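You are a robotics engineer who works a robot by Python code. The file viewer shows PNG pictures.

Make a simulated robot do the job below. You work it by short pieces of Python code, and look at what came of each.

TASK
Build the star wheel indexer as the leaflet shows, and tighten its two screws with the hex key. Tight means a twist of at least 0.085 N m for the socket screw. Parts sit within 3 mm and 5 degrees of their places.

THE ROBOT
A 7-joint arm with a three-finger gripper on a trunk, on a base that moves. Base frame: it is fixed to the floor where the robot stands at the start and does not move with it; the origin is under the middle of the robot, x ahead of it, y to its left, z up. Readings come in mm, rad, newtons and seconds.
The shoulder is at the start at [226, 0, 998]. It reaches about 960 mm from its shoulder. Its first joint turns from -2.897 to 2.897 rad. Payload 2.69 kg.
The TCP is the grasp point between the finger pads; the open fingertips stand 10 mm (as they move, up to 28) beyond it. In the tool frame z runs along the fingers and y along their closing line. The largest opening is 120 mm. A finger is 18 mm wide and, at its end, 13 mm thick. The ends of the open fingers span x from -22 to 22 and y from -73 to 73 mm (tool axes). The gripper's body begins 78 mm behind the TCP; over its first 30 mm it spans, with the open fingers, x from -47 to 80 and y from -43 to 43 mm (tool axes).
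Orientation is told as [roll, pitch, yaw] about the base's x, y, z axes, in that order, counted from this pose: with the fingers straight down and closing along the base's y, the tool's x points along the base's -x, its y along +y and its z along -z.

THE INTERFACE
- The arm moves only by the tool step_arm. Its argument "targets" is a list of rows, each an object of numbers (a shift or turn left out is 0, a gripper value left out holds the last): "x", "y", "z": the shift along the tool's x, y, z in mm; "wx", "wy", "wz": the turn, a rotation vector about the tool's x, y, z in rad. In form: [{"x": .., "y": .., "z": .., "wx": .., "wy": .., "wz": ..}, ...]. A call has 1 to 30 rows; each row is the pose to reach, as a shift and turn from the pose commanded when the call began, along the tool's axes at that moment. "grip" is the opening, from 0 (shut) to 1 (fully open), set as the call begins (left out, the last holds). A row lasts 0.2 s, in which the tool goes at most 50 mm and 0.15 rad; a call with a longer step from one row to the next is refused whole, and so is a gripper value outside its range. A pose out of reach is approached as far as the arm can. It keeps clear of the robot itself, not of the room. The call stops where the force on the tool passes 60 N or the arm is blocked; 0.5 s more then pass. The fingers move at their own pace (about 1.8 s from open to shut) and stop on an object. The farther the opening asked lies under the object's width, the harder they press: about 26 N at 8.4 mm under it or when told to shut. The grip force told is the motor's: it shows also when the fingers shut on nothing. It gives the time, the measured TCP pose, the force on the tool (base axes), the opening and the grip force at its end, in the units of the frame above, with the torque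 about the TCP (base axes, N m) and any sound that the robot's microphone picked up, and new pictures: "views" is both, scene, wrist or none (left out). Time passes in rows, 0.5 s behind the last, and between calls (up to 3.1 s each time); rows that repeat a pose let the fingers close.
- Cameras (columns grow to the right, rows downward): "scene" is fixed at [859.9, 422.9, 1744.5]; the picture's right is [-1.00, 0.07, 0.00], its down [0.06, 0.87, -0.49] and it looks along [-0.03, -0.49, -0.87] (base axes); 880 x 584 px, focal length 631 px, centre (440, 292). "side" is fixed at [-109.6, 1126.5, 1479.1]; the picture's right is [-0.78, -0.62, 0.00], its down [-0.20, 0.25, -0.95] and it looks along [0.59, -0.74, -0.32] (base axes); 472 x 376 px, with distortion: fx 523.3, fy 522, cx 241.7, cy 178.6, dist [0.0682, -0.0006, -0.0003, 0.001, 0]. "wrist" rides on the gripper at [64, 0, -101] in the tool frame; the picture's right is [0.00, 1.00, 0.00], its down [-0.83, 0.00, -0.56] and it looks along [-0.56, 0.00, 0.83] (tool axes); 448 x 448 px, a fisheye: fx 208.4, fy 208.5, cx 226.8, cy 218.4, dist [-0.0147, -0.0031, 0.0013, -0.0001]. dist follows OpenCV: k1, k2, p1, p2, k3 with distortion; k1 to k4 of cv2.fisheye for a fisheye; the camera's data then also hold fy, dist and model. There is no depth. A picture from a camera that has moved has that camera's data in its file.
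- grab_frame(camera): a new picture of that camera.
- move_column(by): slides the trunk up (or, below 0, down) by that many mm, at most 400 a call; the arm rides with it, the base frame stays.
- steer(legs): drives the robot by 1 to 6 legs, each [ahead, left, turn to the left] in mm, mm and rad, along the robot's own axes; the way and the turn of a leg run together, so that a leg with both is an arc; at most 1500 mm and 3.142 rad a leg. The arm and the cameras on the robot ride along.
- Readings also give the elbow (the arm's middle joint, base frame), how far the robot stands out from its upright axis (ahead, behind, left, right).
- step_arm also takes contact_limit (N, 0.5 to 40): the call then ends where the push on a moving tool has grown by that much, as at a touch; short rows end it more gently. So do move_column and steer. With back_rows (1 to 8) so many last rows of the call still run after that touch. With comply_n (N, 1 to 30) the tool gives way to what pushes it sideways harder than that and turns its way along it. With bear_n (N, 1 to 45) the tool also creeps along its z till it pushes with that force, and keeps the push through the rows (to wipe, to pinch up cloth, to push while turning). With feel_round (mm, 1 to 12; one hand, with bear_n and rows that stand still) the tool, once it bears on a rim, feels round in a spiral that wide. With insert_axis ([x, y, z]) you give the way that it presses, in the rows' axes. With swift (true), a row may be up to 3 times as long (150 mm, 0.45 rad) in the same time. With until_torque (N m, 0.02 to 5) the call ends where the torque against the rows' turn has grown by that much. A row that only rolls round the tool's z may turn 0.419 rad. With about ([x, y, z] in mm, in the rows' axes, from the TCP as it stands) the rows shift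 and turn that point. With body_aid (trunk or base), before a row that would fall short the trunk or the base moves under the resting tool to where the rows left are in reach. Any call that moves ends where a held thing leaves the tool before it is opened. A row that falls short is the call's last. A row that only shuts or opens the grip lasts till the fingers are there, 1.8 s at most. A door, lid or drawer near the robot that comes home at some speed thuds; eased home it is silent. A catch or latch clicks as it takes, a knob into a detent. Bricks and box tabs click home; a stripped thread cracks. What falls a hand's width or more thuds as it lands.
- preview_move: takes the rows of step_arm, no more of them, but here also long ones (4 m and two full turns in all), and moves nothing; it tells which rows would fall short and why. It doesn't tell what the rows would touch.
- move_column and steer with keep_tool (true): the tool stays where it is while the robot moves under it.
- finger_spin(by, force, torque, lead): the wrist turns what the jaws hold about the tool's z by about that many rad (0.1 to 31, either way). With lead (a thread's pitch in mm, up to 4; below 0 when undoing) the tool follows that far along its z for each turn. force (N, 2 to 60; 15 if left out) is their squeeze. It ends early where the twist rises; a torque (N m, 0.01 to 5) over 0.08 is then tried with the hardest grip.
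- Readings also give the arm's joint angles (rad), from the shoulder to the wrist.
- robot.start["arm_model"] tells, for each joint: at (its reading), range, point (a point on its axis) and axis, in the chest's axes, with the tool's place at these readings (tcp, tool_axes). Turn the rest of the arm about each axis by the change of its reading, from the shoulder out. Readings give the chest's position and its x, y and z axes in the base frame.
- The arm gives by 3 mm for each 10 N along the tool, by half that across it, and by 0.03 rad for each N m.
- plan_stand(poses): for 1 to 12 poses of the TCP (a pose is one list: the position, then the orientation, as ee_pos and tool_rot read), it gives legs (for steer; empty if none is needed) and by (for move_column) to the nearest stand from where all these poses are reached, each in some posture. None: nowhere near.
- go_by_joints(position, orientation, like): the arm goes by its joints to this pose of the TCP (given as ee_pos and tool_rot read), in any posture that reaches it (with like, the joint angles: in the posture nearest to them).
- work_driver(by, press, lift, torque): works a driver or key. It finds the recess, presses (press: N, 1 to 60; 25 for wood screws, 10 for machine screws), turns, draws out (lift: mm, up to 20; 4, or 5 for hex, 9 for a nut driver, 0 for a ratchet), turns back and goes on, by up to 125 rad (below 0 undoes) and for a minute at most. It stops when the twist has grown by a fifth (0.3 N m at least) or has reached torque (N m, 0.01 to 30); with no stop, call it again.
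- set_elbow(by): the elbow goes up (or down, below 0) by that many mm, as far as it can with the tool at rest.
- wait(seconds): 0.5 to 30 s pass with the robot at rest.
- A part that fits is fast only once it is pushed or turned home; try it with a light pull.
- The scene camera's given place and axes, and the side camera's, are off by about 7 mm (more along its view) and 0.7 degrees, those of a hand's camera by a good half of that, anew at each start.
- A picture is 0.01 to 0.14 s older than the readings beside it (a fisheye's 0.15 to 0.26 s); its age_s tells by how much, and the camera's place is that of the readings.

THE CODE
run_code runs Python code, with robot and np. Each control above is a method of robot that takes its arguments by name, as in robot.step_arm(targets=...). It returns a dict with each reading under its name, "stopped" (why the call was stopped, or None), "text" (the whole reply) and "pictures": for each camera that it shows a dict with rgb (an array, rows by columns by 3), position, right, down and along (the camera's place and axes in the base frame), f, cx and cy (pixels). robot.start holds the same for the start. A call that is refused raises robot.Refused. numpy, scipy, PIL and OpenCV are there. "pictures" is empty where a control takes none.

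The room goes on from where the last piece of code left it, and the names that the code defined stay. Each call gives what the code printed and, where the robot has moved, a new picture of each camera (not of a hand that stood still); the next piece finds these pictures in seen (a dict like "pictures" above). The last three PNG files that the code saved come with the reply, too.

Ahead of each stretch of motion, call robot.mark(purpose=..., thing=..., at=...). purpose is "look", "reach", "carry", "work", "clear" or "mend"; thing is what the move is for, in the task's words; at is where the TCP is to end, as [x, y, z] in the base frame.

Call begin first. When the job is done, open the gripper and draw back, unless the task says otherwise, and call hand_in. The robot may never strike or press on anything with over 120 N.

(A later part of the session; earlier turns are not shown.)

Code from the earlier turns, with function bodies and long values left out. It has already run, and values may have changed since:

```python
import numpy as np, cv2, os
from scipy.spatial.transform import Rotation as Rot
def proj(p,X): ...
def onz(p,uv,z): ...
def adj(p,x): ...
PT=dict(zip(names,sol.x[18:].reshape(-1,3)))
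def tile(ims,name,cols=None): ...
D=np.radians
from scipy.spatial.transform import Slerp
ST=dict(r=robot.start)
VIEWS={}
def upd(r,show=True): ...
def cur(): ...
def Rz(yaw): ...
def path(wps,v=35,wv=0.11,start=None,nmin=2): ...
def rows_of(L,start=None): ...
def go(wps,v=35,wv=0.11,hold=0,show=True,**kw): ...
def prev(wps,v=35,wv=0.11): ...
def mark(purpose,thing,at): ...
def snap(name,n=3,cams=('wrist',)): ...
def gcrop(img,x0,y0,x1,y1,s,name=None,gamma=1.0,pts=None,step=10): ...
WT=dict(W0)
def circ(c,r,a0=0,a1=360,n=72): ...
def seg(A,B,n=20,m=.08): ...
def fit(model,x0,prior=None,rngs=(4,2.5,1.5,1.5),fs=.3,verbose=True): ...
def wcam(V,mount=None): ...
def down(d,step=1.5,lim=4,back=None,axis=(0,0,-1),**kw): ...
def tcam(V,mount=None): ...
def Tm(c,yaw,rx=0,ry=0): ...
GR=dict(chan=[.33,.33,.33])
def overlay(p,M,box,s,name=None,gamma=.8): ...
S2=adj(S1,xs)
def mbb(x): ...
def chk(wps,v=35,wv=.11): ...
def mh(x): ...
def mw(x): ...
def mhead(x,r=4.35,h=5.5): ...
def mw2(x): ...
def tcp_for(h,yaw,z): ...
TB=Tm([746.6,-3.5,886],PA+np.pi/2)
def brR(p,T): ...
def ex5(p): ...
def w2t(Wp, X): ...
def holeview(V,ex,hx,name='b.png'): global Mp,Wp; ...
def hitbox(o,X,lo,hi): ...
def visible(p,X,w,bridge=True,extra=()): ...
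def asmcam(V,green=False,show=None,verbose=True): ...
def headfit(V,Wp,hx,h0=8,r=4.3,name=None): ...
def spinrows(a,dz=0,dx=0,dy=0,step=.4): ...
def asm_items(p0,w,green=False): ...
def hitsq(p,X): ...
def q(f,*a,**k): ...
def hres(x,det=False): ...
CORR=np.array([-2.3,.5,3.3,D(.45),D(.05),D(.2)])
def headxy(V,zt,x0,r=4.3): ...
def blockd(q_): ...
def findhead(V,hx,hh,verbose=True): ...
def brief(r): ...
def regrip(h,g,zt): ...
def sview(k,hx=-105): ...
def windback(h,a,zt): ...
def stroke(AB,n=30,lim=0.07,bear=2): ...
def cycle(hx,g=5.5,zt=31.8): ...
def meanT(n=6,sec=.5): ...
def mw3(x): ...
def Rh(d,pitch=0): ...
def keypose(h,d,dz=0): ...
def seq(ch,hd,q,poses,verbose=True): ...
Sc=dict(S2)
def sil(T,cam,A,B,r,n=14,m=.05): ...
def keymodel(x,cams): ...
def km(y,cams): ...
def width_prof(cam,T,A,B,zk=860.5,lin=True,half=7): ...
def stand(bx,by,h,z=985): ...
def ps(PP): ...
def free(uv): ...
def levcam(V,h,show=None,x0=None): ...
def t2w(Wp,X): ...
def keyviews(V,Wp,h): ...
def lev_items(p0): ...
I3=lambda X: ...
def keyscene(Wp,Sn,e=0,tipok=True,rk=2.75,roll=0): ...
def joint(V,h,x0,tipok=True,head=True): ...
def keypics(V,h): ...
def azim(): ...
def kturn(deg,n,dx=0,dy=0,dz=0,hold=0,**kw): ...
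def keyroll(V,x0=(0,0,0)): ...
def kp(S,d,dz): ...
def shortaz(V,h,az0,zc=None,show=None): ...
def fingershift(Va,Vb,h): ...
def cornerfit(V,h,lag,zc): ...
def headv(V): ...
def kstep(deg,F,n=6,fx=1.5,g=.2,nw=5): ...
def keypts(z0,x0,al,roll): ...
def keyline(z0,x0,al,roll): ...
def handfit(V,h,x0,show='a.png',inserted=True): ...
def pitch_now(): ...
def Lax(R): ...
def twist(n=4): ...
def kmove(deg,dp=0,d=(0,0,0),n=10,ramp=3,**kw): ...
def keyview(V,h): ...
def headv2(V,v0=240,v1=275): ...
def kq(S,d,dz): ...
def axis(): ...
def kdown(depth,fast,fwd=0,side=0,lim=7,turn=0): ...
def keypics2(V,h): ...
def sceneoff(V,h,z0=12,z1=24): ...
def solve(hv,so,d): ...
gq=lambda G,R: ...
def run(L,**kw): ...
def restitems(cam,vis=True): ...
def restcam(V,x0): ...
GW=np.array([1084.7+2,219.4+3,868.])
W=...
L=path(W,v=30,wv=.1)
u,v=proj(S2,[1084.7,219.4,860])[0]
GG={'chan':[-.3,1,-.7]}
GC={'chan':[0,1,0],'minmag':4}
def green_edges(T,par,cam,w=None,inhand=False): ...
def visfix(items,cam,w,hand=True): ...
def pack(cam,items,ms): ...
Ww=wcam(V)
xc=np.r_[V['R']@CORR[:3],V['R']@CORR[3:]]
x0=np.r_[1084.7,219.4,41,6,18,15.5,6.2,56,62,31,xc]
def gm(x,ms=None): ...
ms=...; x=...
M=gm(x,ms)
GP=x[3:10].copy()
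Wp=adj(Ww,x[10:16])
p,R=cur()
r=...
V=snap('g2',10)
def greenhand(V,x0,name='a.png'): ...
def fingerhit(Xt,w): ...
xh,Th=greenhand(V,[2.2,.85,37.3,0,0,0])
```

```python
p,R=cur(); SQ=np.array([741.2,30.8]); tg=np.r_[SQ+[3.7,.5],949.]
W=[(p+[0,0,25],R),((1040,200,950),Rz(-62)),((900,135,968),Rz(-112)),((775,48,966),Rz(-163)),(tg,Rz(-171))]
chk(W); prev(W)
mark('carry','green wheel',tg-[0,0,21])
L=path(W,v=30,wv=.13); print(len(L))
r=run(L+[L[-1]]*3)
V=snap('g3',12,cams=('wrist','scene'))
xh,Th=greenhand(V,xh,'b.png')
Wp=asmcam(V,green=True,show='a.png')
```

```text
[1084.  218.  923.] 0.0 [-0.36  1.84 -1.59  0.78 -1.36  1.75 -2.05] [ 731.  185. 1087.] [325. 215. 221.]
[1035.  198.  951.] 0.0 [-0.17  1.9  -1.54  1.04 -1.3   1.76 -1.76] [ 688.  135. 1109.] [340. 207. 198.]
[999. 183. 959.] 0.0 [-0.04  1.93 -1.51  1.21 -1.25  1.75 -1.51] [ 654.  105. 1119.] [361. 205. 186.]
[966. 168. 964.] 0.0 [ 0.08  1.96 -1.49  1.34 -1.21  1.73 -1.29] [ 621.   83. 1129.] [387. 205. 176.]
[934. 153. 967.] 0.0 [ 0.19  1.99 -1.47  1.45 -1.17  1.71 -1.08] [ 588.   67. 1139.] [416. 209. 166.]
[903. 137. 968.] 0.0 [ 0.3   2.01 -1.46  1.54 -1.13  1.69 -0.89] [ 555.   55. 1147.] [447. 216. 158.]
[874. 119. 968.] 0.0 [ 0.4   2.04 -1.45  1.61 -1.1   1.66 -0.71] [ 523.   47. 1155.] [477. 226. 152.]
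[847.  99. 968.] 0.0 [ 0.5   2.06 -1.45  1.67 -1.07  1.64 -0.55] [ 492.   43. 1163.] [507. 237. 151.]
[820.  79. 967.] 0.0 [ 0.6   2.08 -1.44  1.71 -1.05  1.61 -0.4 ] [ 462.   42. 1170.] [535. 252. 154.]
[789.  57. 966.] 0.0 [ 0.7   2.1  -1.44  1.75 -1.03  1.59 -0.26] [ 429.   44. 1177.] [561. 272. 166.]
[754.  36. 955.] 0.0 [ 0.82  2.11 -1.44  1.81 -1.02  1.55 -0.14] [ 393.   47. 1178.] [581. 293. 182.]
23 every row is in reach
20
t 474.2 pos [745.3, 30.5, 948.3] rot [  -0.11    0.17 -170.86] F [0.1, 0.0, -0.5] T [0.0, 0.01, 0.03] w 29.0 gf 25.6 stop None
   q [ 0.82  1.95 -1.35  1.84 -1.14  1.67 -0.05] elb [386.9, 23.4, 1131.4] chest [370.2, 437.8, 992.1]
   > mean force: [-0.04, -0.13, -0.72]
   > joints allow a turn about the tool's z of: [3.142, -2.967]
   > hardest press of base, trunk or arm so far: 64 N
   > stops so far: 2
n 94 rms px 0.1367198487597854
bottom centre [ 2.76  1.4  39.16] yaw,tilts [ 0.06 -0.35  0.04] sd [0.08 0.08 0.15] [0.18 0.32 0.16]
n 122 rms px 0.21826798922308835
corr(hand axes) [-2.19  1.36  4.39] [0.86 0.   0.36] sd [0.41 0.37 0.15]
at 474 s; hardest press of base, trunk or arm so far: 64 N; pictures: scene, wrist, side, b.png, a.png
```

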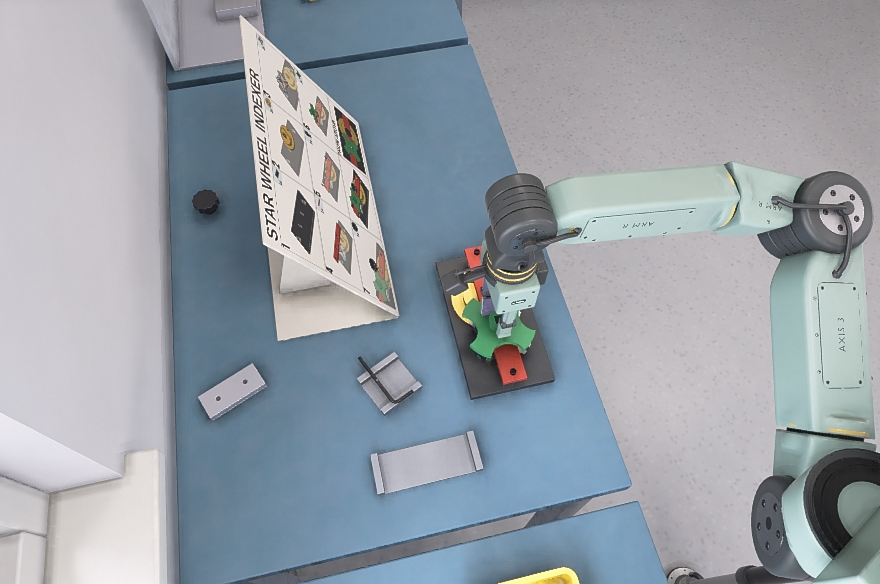

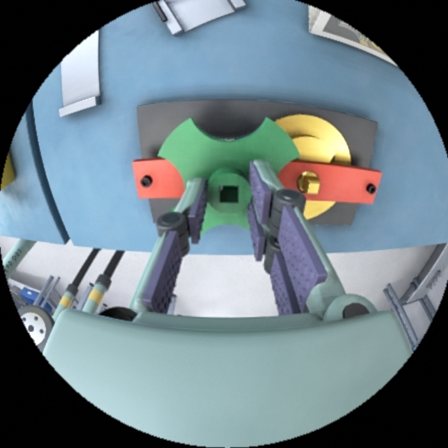

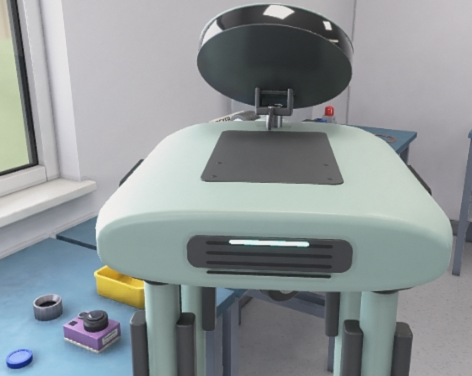

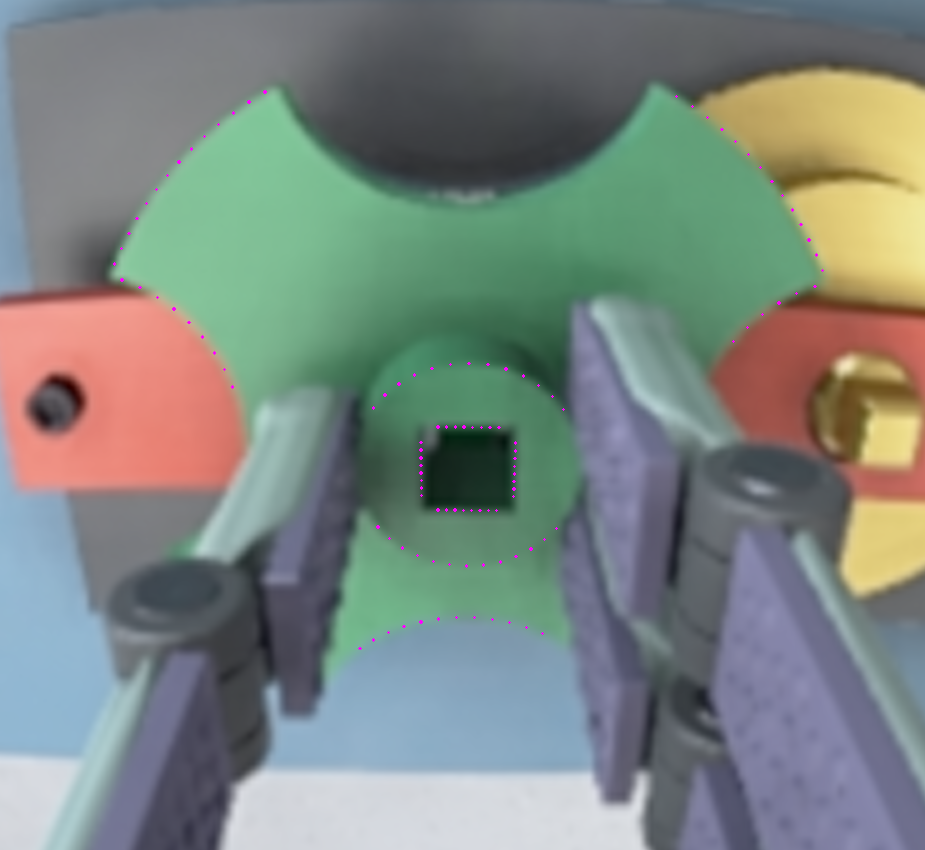

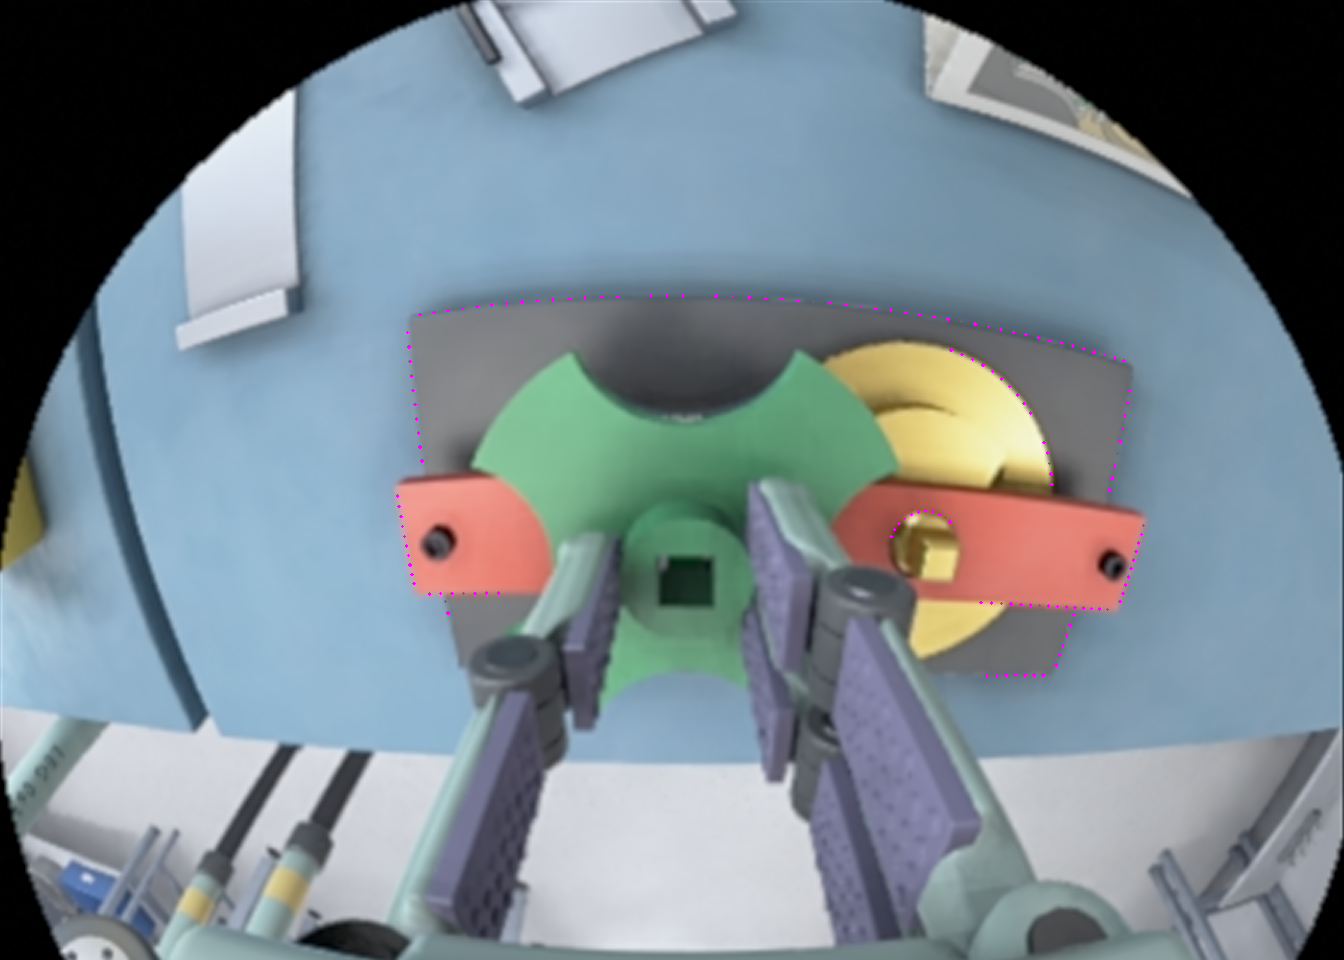

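```python
c=t2w(Wp,Th.c); ax=t2w(Wp,Th(np.array([10.,0,0])))-c; up=t2w(Wp,Th(np.array([0,0,10.])))-c
print('wheel bottom',c,'yaw',np.degrees(np.arctan2(ax[1],ax[0])),'up',up/10)
Sq=dict(S2); Sq['rgb']=np.mean([VIEWS[k]['scene']['rgb'] for k in('key30','key31','key33','key34')],0)
cams=[Sq]+[asmcam(VIEWS[k],verbose=False) for k in('sockL','tL_end','sR_done')]
def sqm(x,cams,o=GR):
    T=Tm([x[0],x[1],x[3]],D(x[2])); M=[]
    for cam in cams:
        for k in range(4):
            Q=Rot.from_euler('z',k*np.pi/2).as_matrix(); M.append((cam,T(seg(Q@[x[4],-x[4],0],Q@[x[4],x[4],0],6,.2)),o))
    return M
ims=[]
for c0,nm in(([741.2,30.8,9,899,6],'star'),([752.4,-38.5,8.7,899,6],'driver')):
    for cam in cams:
        u,v=proj(cam,[c0[0],c0[1],895])[0]; h=12 if cam is Sq else 20
        ims.append(overlay(cam,sqm(c0,[cam]),(u-h,v-h,u+h,v+h),160/h,None,1.2))
tile(ims,'a.png',4)
print(TB([35,0,0]),TB([-35,0,0]))
```

```text
wheel bottom [746.02  30.45 904.74] yaw 8.726284383031754 up [-0.   -0.01  1.  ]
[741.29  31.1  886.  ] [751.91 -38.1  886.  ]
at 474 s; hardest press of base, trunk or arm so far: 64 N; pictures: a.png
```

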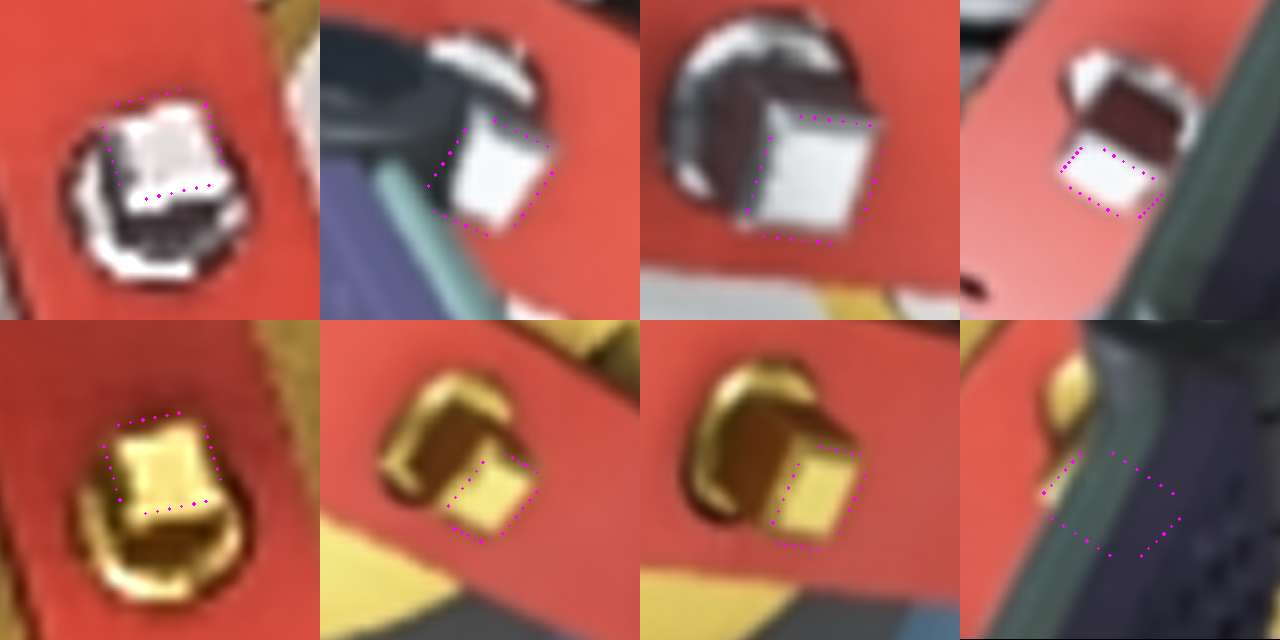

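```python
def greenscene(V,x0,name='b.png'):
    Sn=dict(S2); Sn['rgb']=V['scene']['rgb']; x=np.array(x0,float)
    TT=lambda x:Tm([x[0],x[1],x0[2]],D(x[3]))
    it=green_edges(TT(x),GP,Sn)[:8]; g=np.asarray(Sn['rgb'],float)
    ms=[]
    for XX,o,ok in it:
        c=TT(x).c; Xi=XX[0]+(np.r_[c[:2],XX[0][0,2]]-XX[0])/np.linalg.norm(XX[0][:,:2]-c[:2],axis=1)[:,None]*4; uv=proj(Sn,Xi).round().astype(int); px=g[uv[:,1],uv[:,0]]
        ms.append(ok&(px[:,1]>1.6*px[:,0]))
    x=fit(lambda x:pack(Sn,green_edges(TT(x),GP,Sn)[:8],ms),x,prior=lambda y:[(y[2]-x0[2])],rngs=(2.5,1.5,1.2))
    u,v=proj(Sn,x[:3])[0]; overlay(Sn,pack(Sn,green_edges(TT(x),GP,Sn)[:8],ms),(u-50,v-50,u+50,v+50),8,name); print('scene',x.round(2)); return x
xs=greenscene(V,[c[0],c[1],c[2],8.7])
d=np.r_[SQ+[.05,.15]-c[:2],0]
if np.linalg.norm(xs[:2]-c[:2])<1.5:
    p,R=cur(); r=go([(p+d+[0,0,-3.5],R)],v=4,hold=3)
    V=snap('g4',12,cams=('wrist','scene')); xh,Th=greenhand(V,xh,None); Wp=asmcam(V,green=True); c=t2w(Wp,Th.c); print('wheel bottom',c)
    xs=greenscene(V,[c[0],c[1],c[2],8.7]); gcrop(V['wrist']['rgb'],210,178,250,212,20,'a.png',.6)
```

```text
n 14 rms px 0.055617658502766044
scene [745.43  30.25 904.74   8.71]
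t 475.7 pos [741.1, 31.2, 945.2] rot [  -0.11    0.17 -170.74] F [0.3, 0.5, -0.3] T [0.0, -0.01, -0.04] w 29.0 gf 26.0 stop None
   q [ 0.84  1.94 -1.35  1.85 -1.15  1.67 -0.05] elb [381.3, 23.0, 1131.0] chest [370.2, 437.8, 992.1]
   > mean force: [-0.24, 0.09, -0.57]
   > joints allow a turn about the tool's z of: [3.142, -2.967]
   > hardest press of base, trunk or arm so far: 64 N
   > stops so far: 2
n 87 rms px 0.12322719168410723
bottom centre [ 2.76  1.37 39.18] yaw,tilts [ 0.09 -0.21  0.08] sd [0.09 0.09 0.16] [0.18 0.33 0.17]
n 131 rms px 0.16623681145517313
corr(hand axes) [-3.35  0.92  4.4 ] [ 0.71 -0.05  0.31] sd [0.38 0.31 0.14]
wheel bottom [740.55  30.98 901.65]
n 14 rms px 0.04509016788564938
scene [740.12  30.83 901.65   8.68]
at 476 s; hardest press of base, trunk or arm so far: 64 N; pictures: scene, wrist, side, b.png, a.png
```

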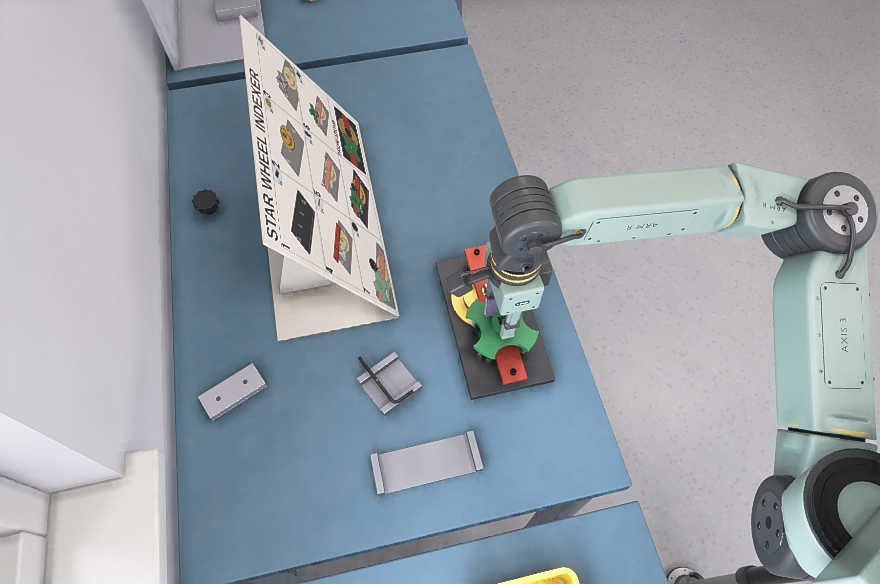

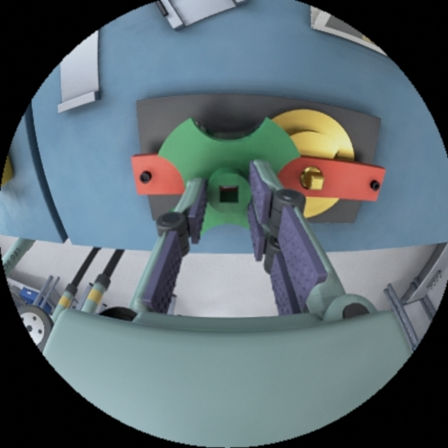

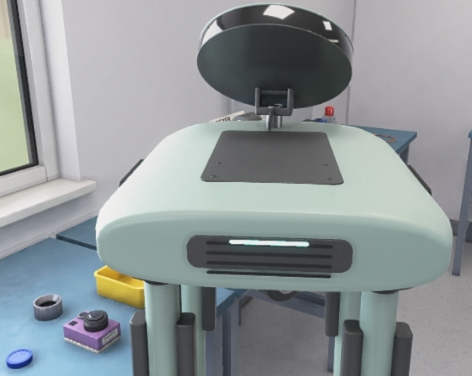

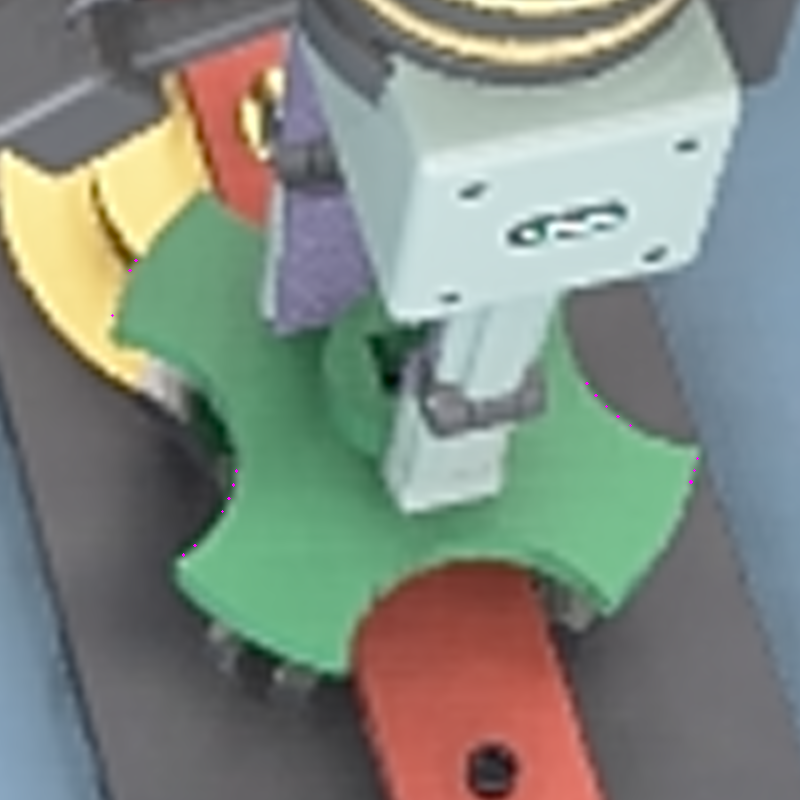

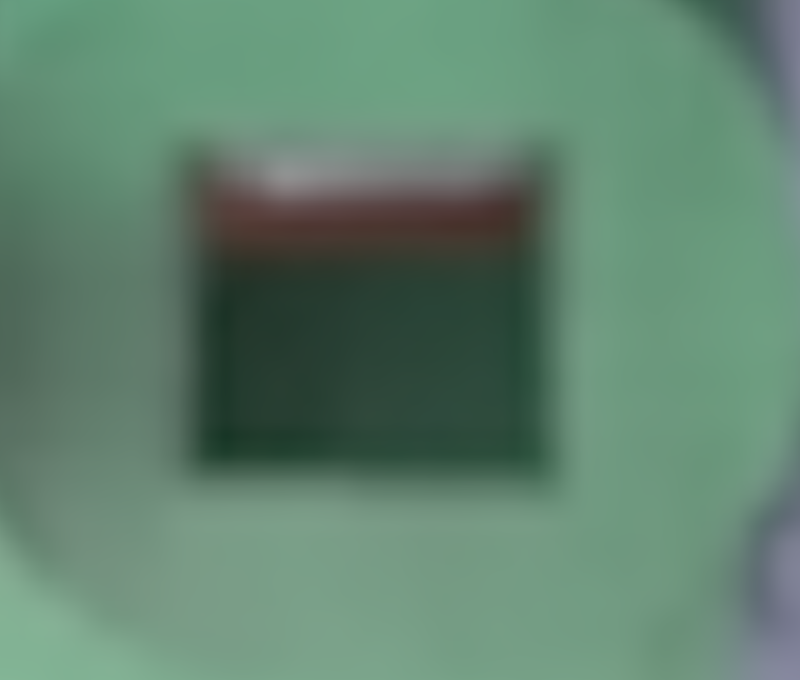

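```python
p,R=cur(); d=np.array([.9,-.35,0]); zs=[1,2]+list(np.arange(3,8,1.))+list(np.arange(8.5,17.6,1.5))
T=[dict(zip('xyz',map(float,R.T@(d*min(1,(i+1)/2)+[0,0,-z])))) for i,z in enumerate(zs)]
r=upd(robot.step_arm(targets=T,contact_limit=5))
upd(robot.wait(seconds=.5),False)
V=snap('g5',10,cams=('wrist','scene')); xh,Th=greenhand(V,xh,None); Wp=asmcam(V,green=True); c=t2w(Wp,Th.c); print('wheel bottom',c,ST['r']['force'])
gcrop(V['wrist']['rgb'],210,178,250,212,20,'a.png',.6)
```

```text
t 479.1 pos [742.3, 31.5, 930.8] rot [  -0.11    0.06 -170.74] F [-0.5, -0.6, 0.7] T [0.0, 0.04, 0.02] w 29.0 gf 26.1 stop stopped in row 14: the force on the tool changed by as much as was asked; the commanded pose now lies on the row's line, as far along as the tool got
   q [ 0.83  1.93 -1.37  1.87 -1.16  1.65 -0.04] elb [381.9, 19.9, 1125.5] chest [370.2, 437.8, 992.1]
   > joints allow a turn about the tool's z of: [3.142, -2.967]
   > hardest press of base, trunk or arm so far: 64 N
   > stops so far: 2
   > stopped in row 14: the force on the tool changed by as much as was asked; the commanded pose now lies on the row's line, as far along as the tool got
n 86 rms px 0.13970454586924586
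bottom centre [ 2.73  1.38 38.97] yaw,tilts [ 0.11 -0.14 -0.23] sd [0.09 0.09 0.15] [0.19 0.33 0.17]
n 148 rms px 0.17586741046469123
corr(hand axes) [-3.33  0.98  4.42] [ 0.68 -0.18  0.18] sd [0.29 0.35 0.13]
wheel bottom [741.58  30.94 888.5 ] [-1.7, -0.8, 0.7]
at 480 s; hardest press of base, trunk or arm so far: 64 N; pictures: scene, wrist, side, a.png
```

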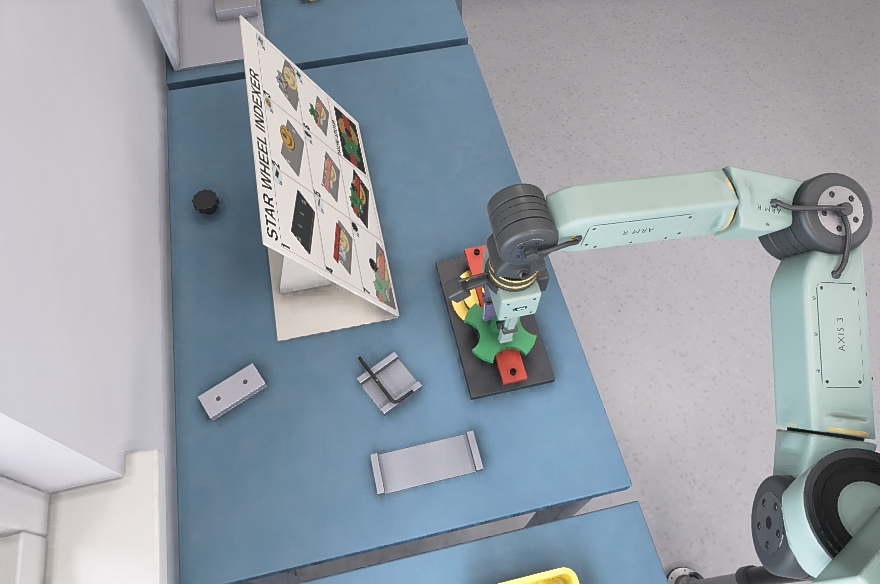

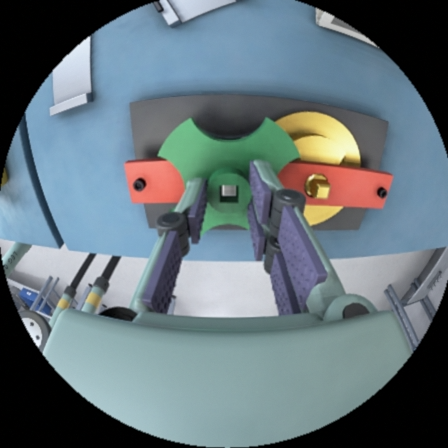

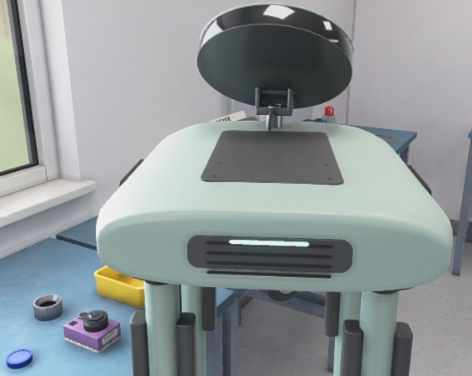

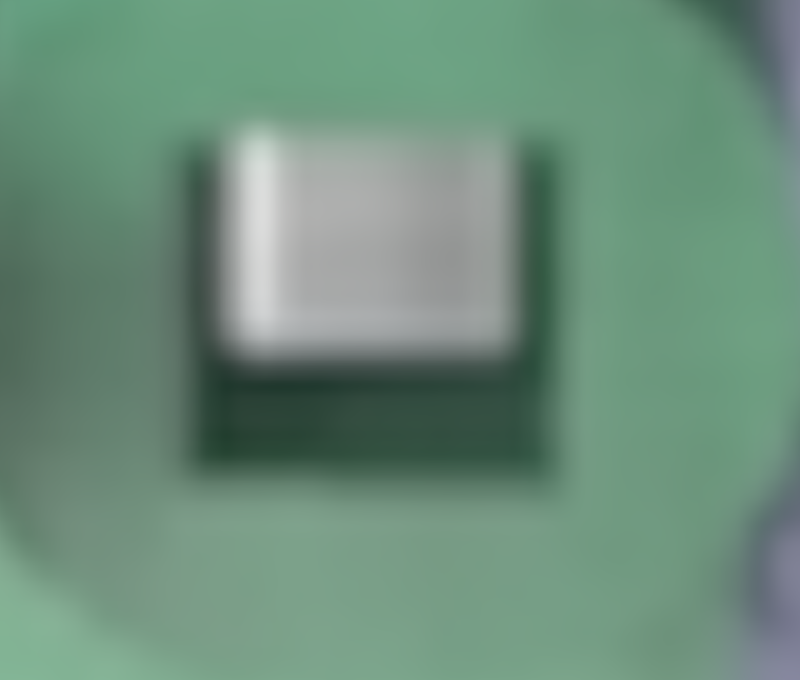

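```python
mark('work','green wheel',cur()[0])
r=upd(robot.step_arm(targets=[dict()]*7,bear_n=10))
V=snap('g6',10,cams=('wrist','scene')); xh,Th=greenhand(V,xh,None); Wp=asmcam(V,green=True); c=t2w(Wp,Th.c); print('wheel bottom',c)
ims=[]
for cam,c0 in((cams[2],[741.3,31.0]),(cams[2],[752.0,-38.2]),(Wp,[752.0,-38.2])):
    for z in(886,888):
        u,v=proj(cam,[c0[0],c0[1],890])[0]
        ims.append(gcrop(cam['rgb'],u-20,v-20,u+20,v+20,11,None,1.0,pts=[(proj(cam,circ([c0[0],c0[1],z],10,n=36)[0]),(0,0,255)),(proj(cam,circ([c0[0],c0[1],886],10.7,n=18)[0]),(0,255,0))]))
tile([ims[i] for i in(0,2,4,1,3,5)],'a.png',3)
```

```text
t 481.1 pos [742.4, 31.5, 931.7] rot [   0.      0.17 -170.74] F [-0.7, -0.7, 9.1] T [-0.01, 0.05, -0.01] w 29.0 gf 25.0 stop None
   q [ 0.83  1.93 -1.37  1.87 -1.17  1.64 -0.04] elb [384.7, 22.0, 1125.4] chest [369.9, 438.1, 992.2]
   > mean force: [-0.58, -1.0, 8.64]
   > joints allow a turn about the tool's z of: [3.142, -2.967]
   > hardest press of base, trunk or arm so far: 64 N
   > stops so far: 2
n 88 rms px 0.1353798012961424
bottom centre [ 2.71  1.39 38.93] yaw,tilts [ 0.08 -0.11 -0.27] sd [0.09 0.08 0.15] [0.17 0.31 0.17]
n 152 rms px 0.1754298589501872
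corr(hand axes) [-3.04  0.78  4.31] [ 0.73 -0.09  0.29] sd [0.28 0.33 0.13]
wheel bottom [742.    31.37 888.54]
at 481 s; hardest press of base, trunk or arm so far: 64 N; pictures: scene, wrist, side, a.png
```

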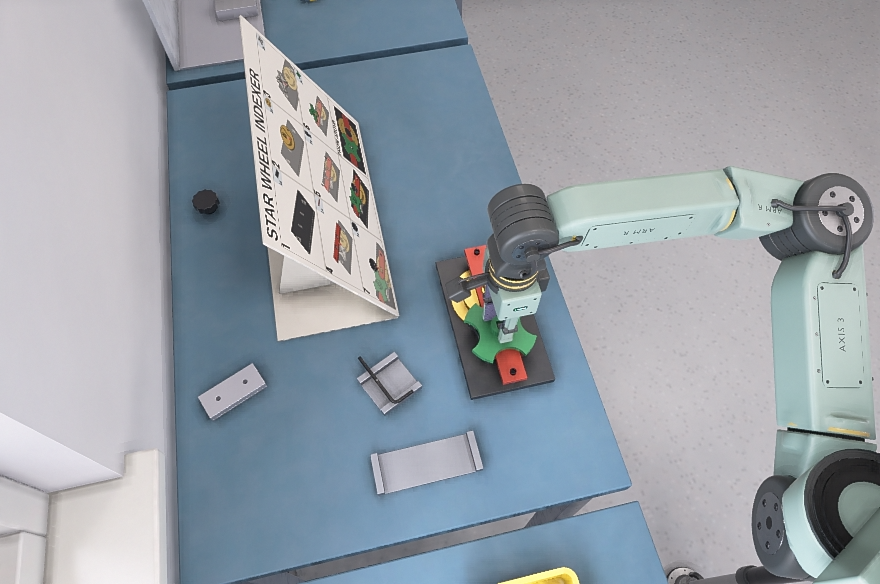

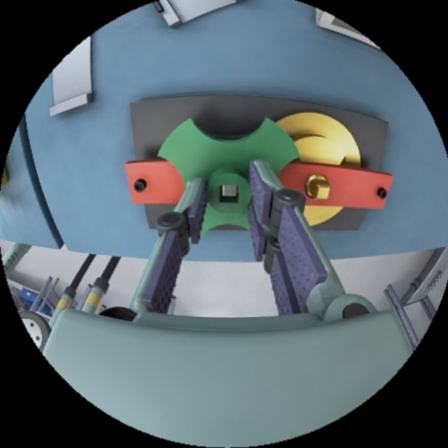

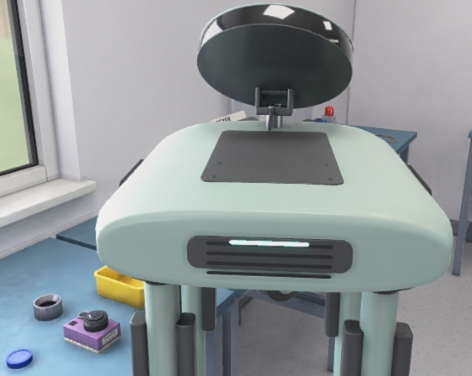

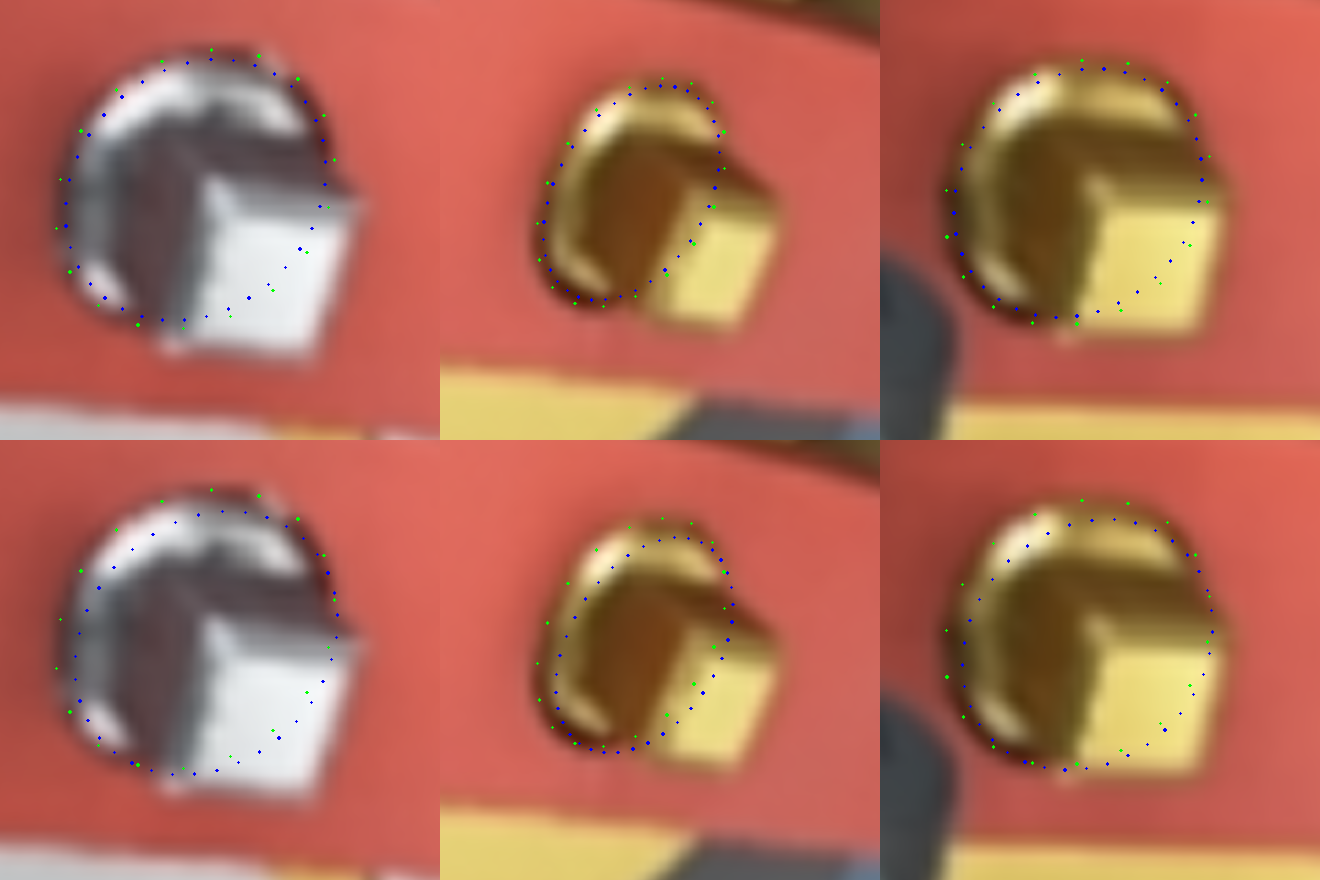

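```python
for uv in((168,92),(171,200),(174,330),(180,580),(277,340),(398,317)): print(uv,onz(S2,uv,848).round(0))
print(PT)
gcrop(Sc['rgb'],130,120,330,360,4,'a.png',.8)
u,v=proj(S2,[1217,-262,865])[0]; gcrop(Sc['rgb'],u-22,v-22,u+22,v+22,20,'b.png',.45)
gcrop(VIEWS['key36']['wrist']['rgb'],110,215,330,330,5,'c.png',.8)
```

```text
(168, 92) [1323. -544.  848.]
(171, 200) [1283. -279.  848.]
(174, 330) [1246.  -23.  848.]
(180, 580) [1192.  340.  848.]
(277, 340) [1084.    6.  848.]
(398, 317) [894. -20. 848.]
{'postR': array([ 762.69, -107.38,  877.91]), 'pinR': array([752.03, -37.99, 880.7 ]), 'pinL': array([741.29,  30.99, 881.02]), 'postL': array([730.81, 100.43, 877.96]), 'c1': array([ 828.74, -111.84,  857.79]), 'c2': array([ 700.8 , -131.04,  857.81]), 'c3': array([665.2 , 104.43, 857.8 ]), 'c4': array([792.49, 124.42, 857.75]), 'drvtop': array([ 821.52, -426.12,  882.02]), 'drvpin': array([ 781.45, -456.33,  858.72]), 'startop': array([ 775.57, -259.12,  879.3 ]), 'keytip': array([959.08,  47.78, 861.42]), 'keyshort': array([879.78, 105.67, 860.76]), 'keycorner': array([909.39, 120.73, 860.38]), 'bh1': array([967.51, 229.61, 867.2 ]), 'bh2': array([898.58, 217.87, 867.22]), 'bh3': array([829.46, 207.19, 867.2 ]), 'bh4': array([760.19, 195.74, 867.19]), 'scr1': array([1162.13,   99.07,  866.16]), 'scr2': array([1124.87,   75.61,  866.15]), 'green': array([1084.66,  219.43,  868.42]), 'lfTL': array([1042.05,    0.42, 1109.59]), 'lfTR': array([1101.58, -414.83, 1109.57]), 'lfBL': array([893.14, -20.57, 850.02]), 'lfBR': array([ 953.57, -437.73,  850.23])}
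at 481 s; hardest press of base, trunk or arm so far: 64 N; pictures: a.png, b.png, c.png
```

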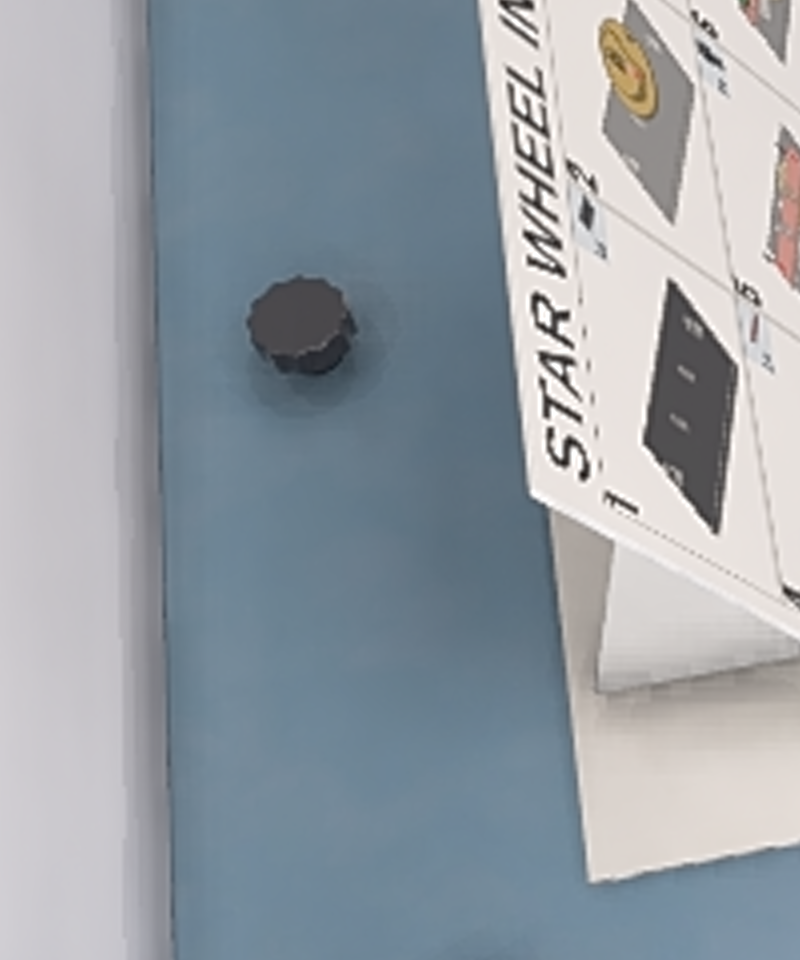

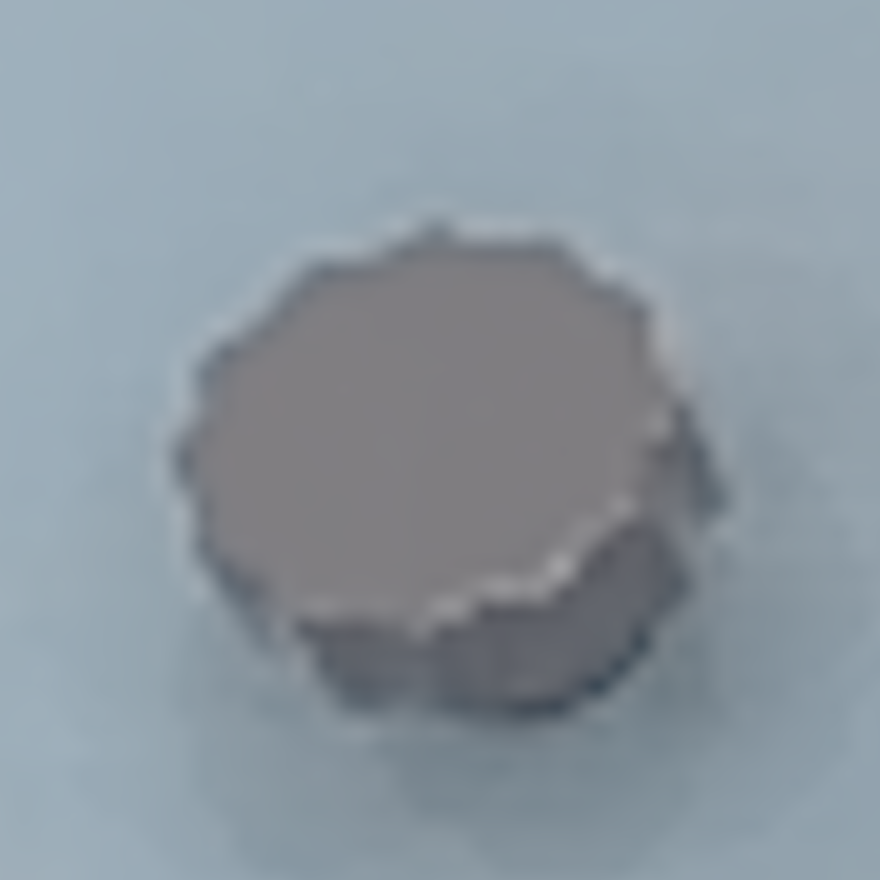

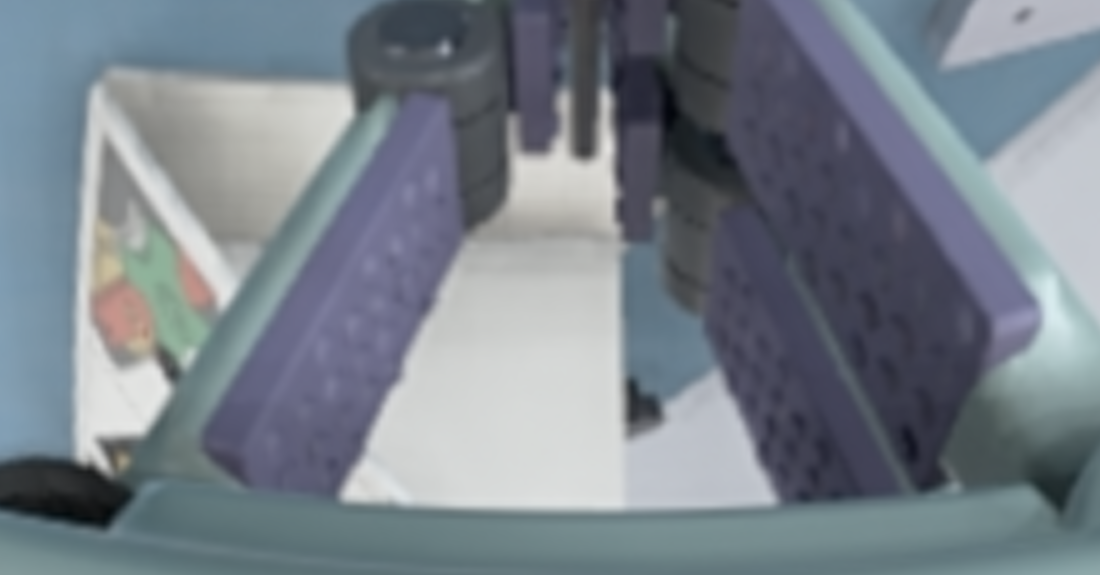

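```python
gcrop(Sc['rgb'],0,400,220,584,5,'a.png',1.6)
gcrop(VIEWS['key9']['wrist']['rgb'],180,0,340,160,6,'b.png',1.5)
gcrop(VIEWS['g1']['wrist']['rgb'],290,60,448,330,4,'c.png',1.0)
```

```text
at 481 s; hardest press of base, trunk or arm so far: 64 N; pictures: a.png, b.png, c.png
```

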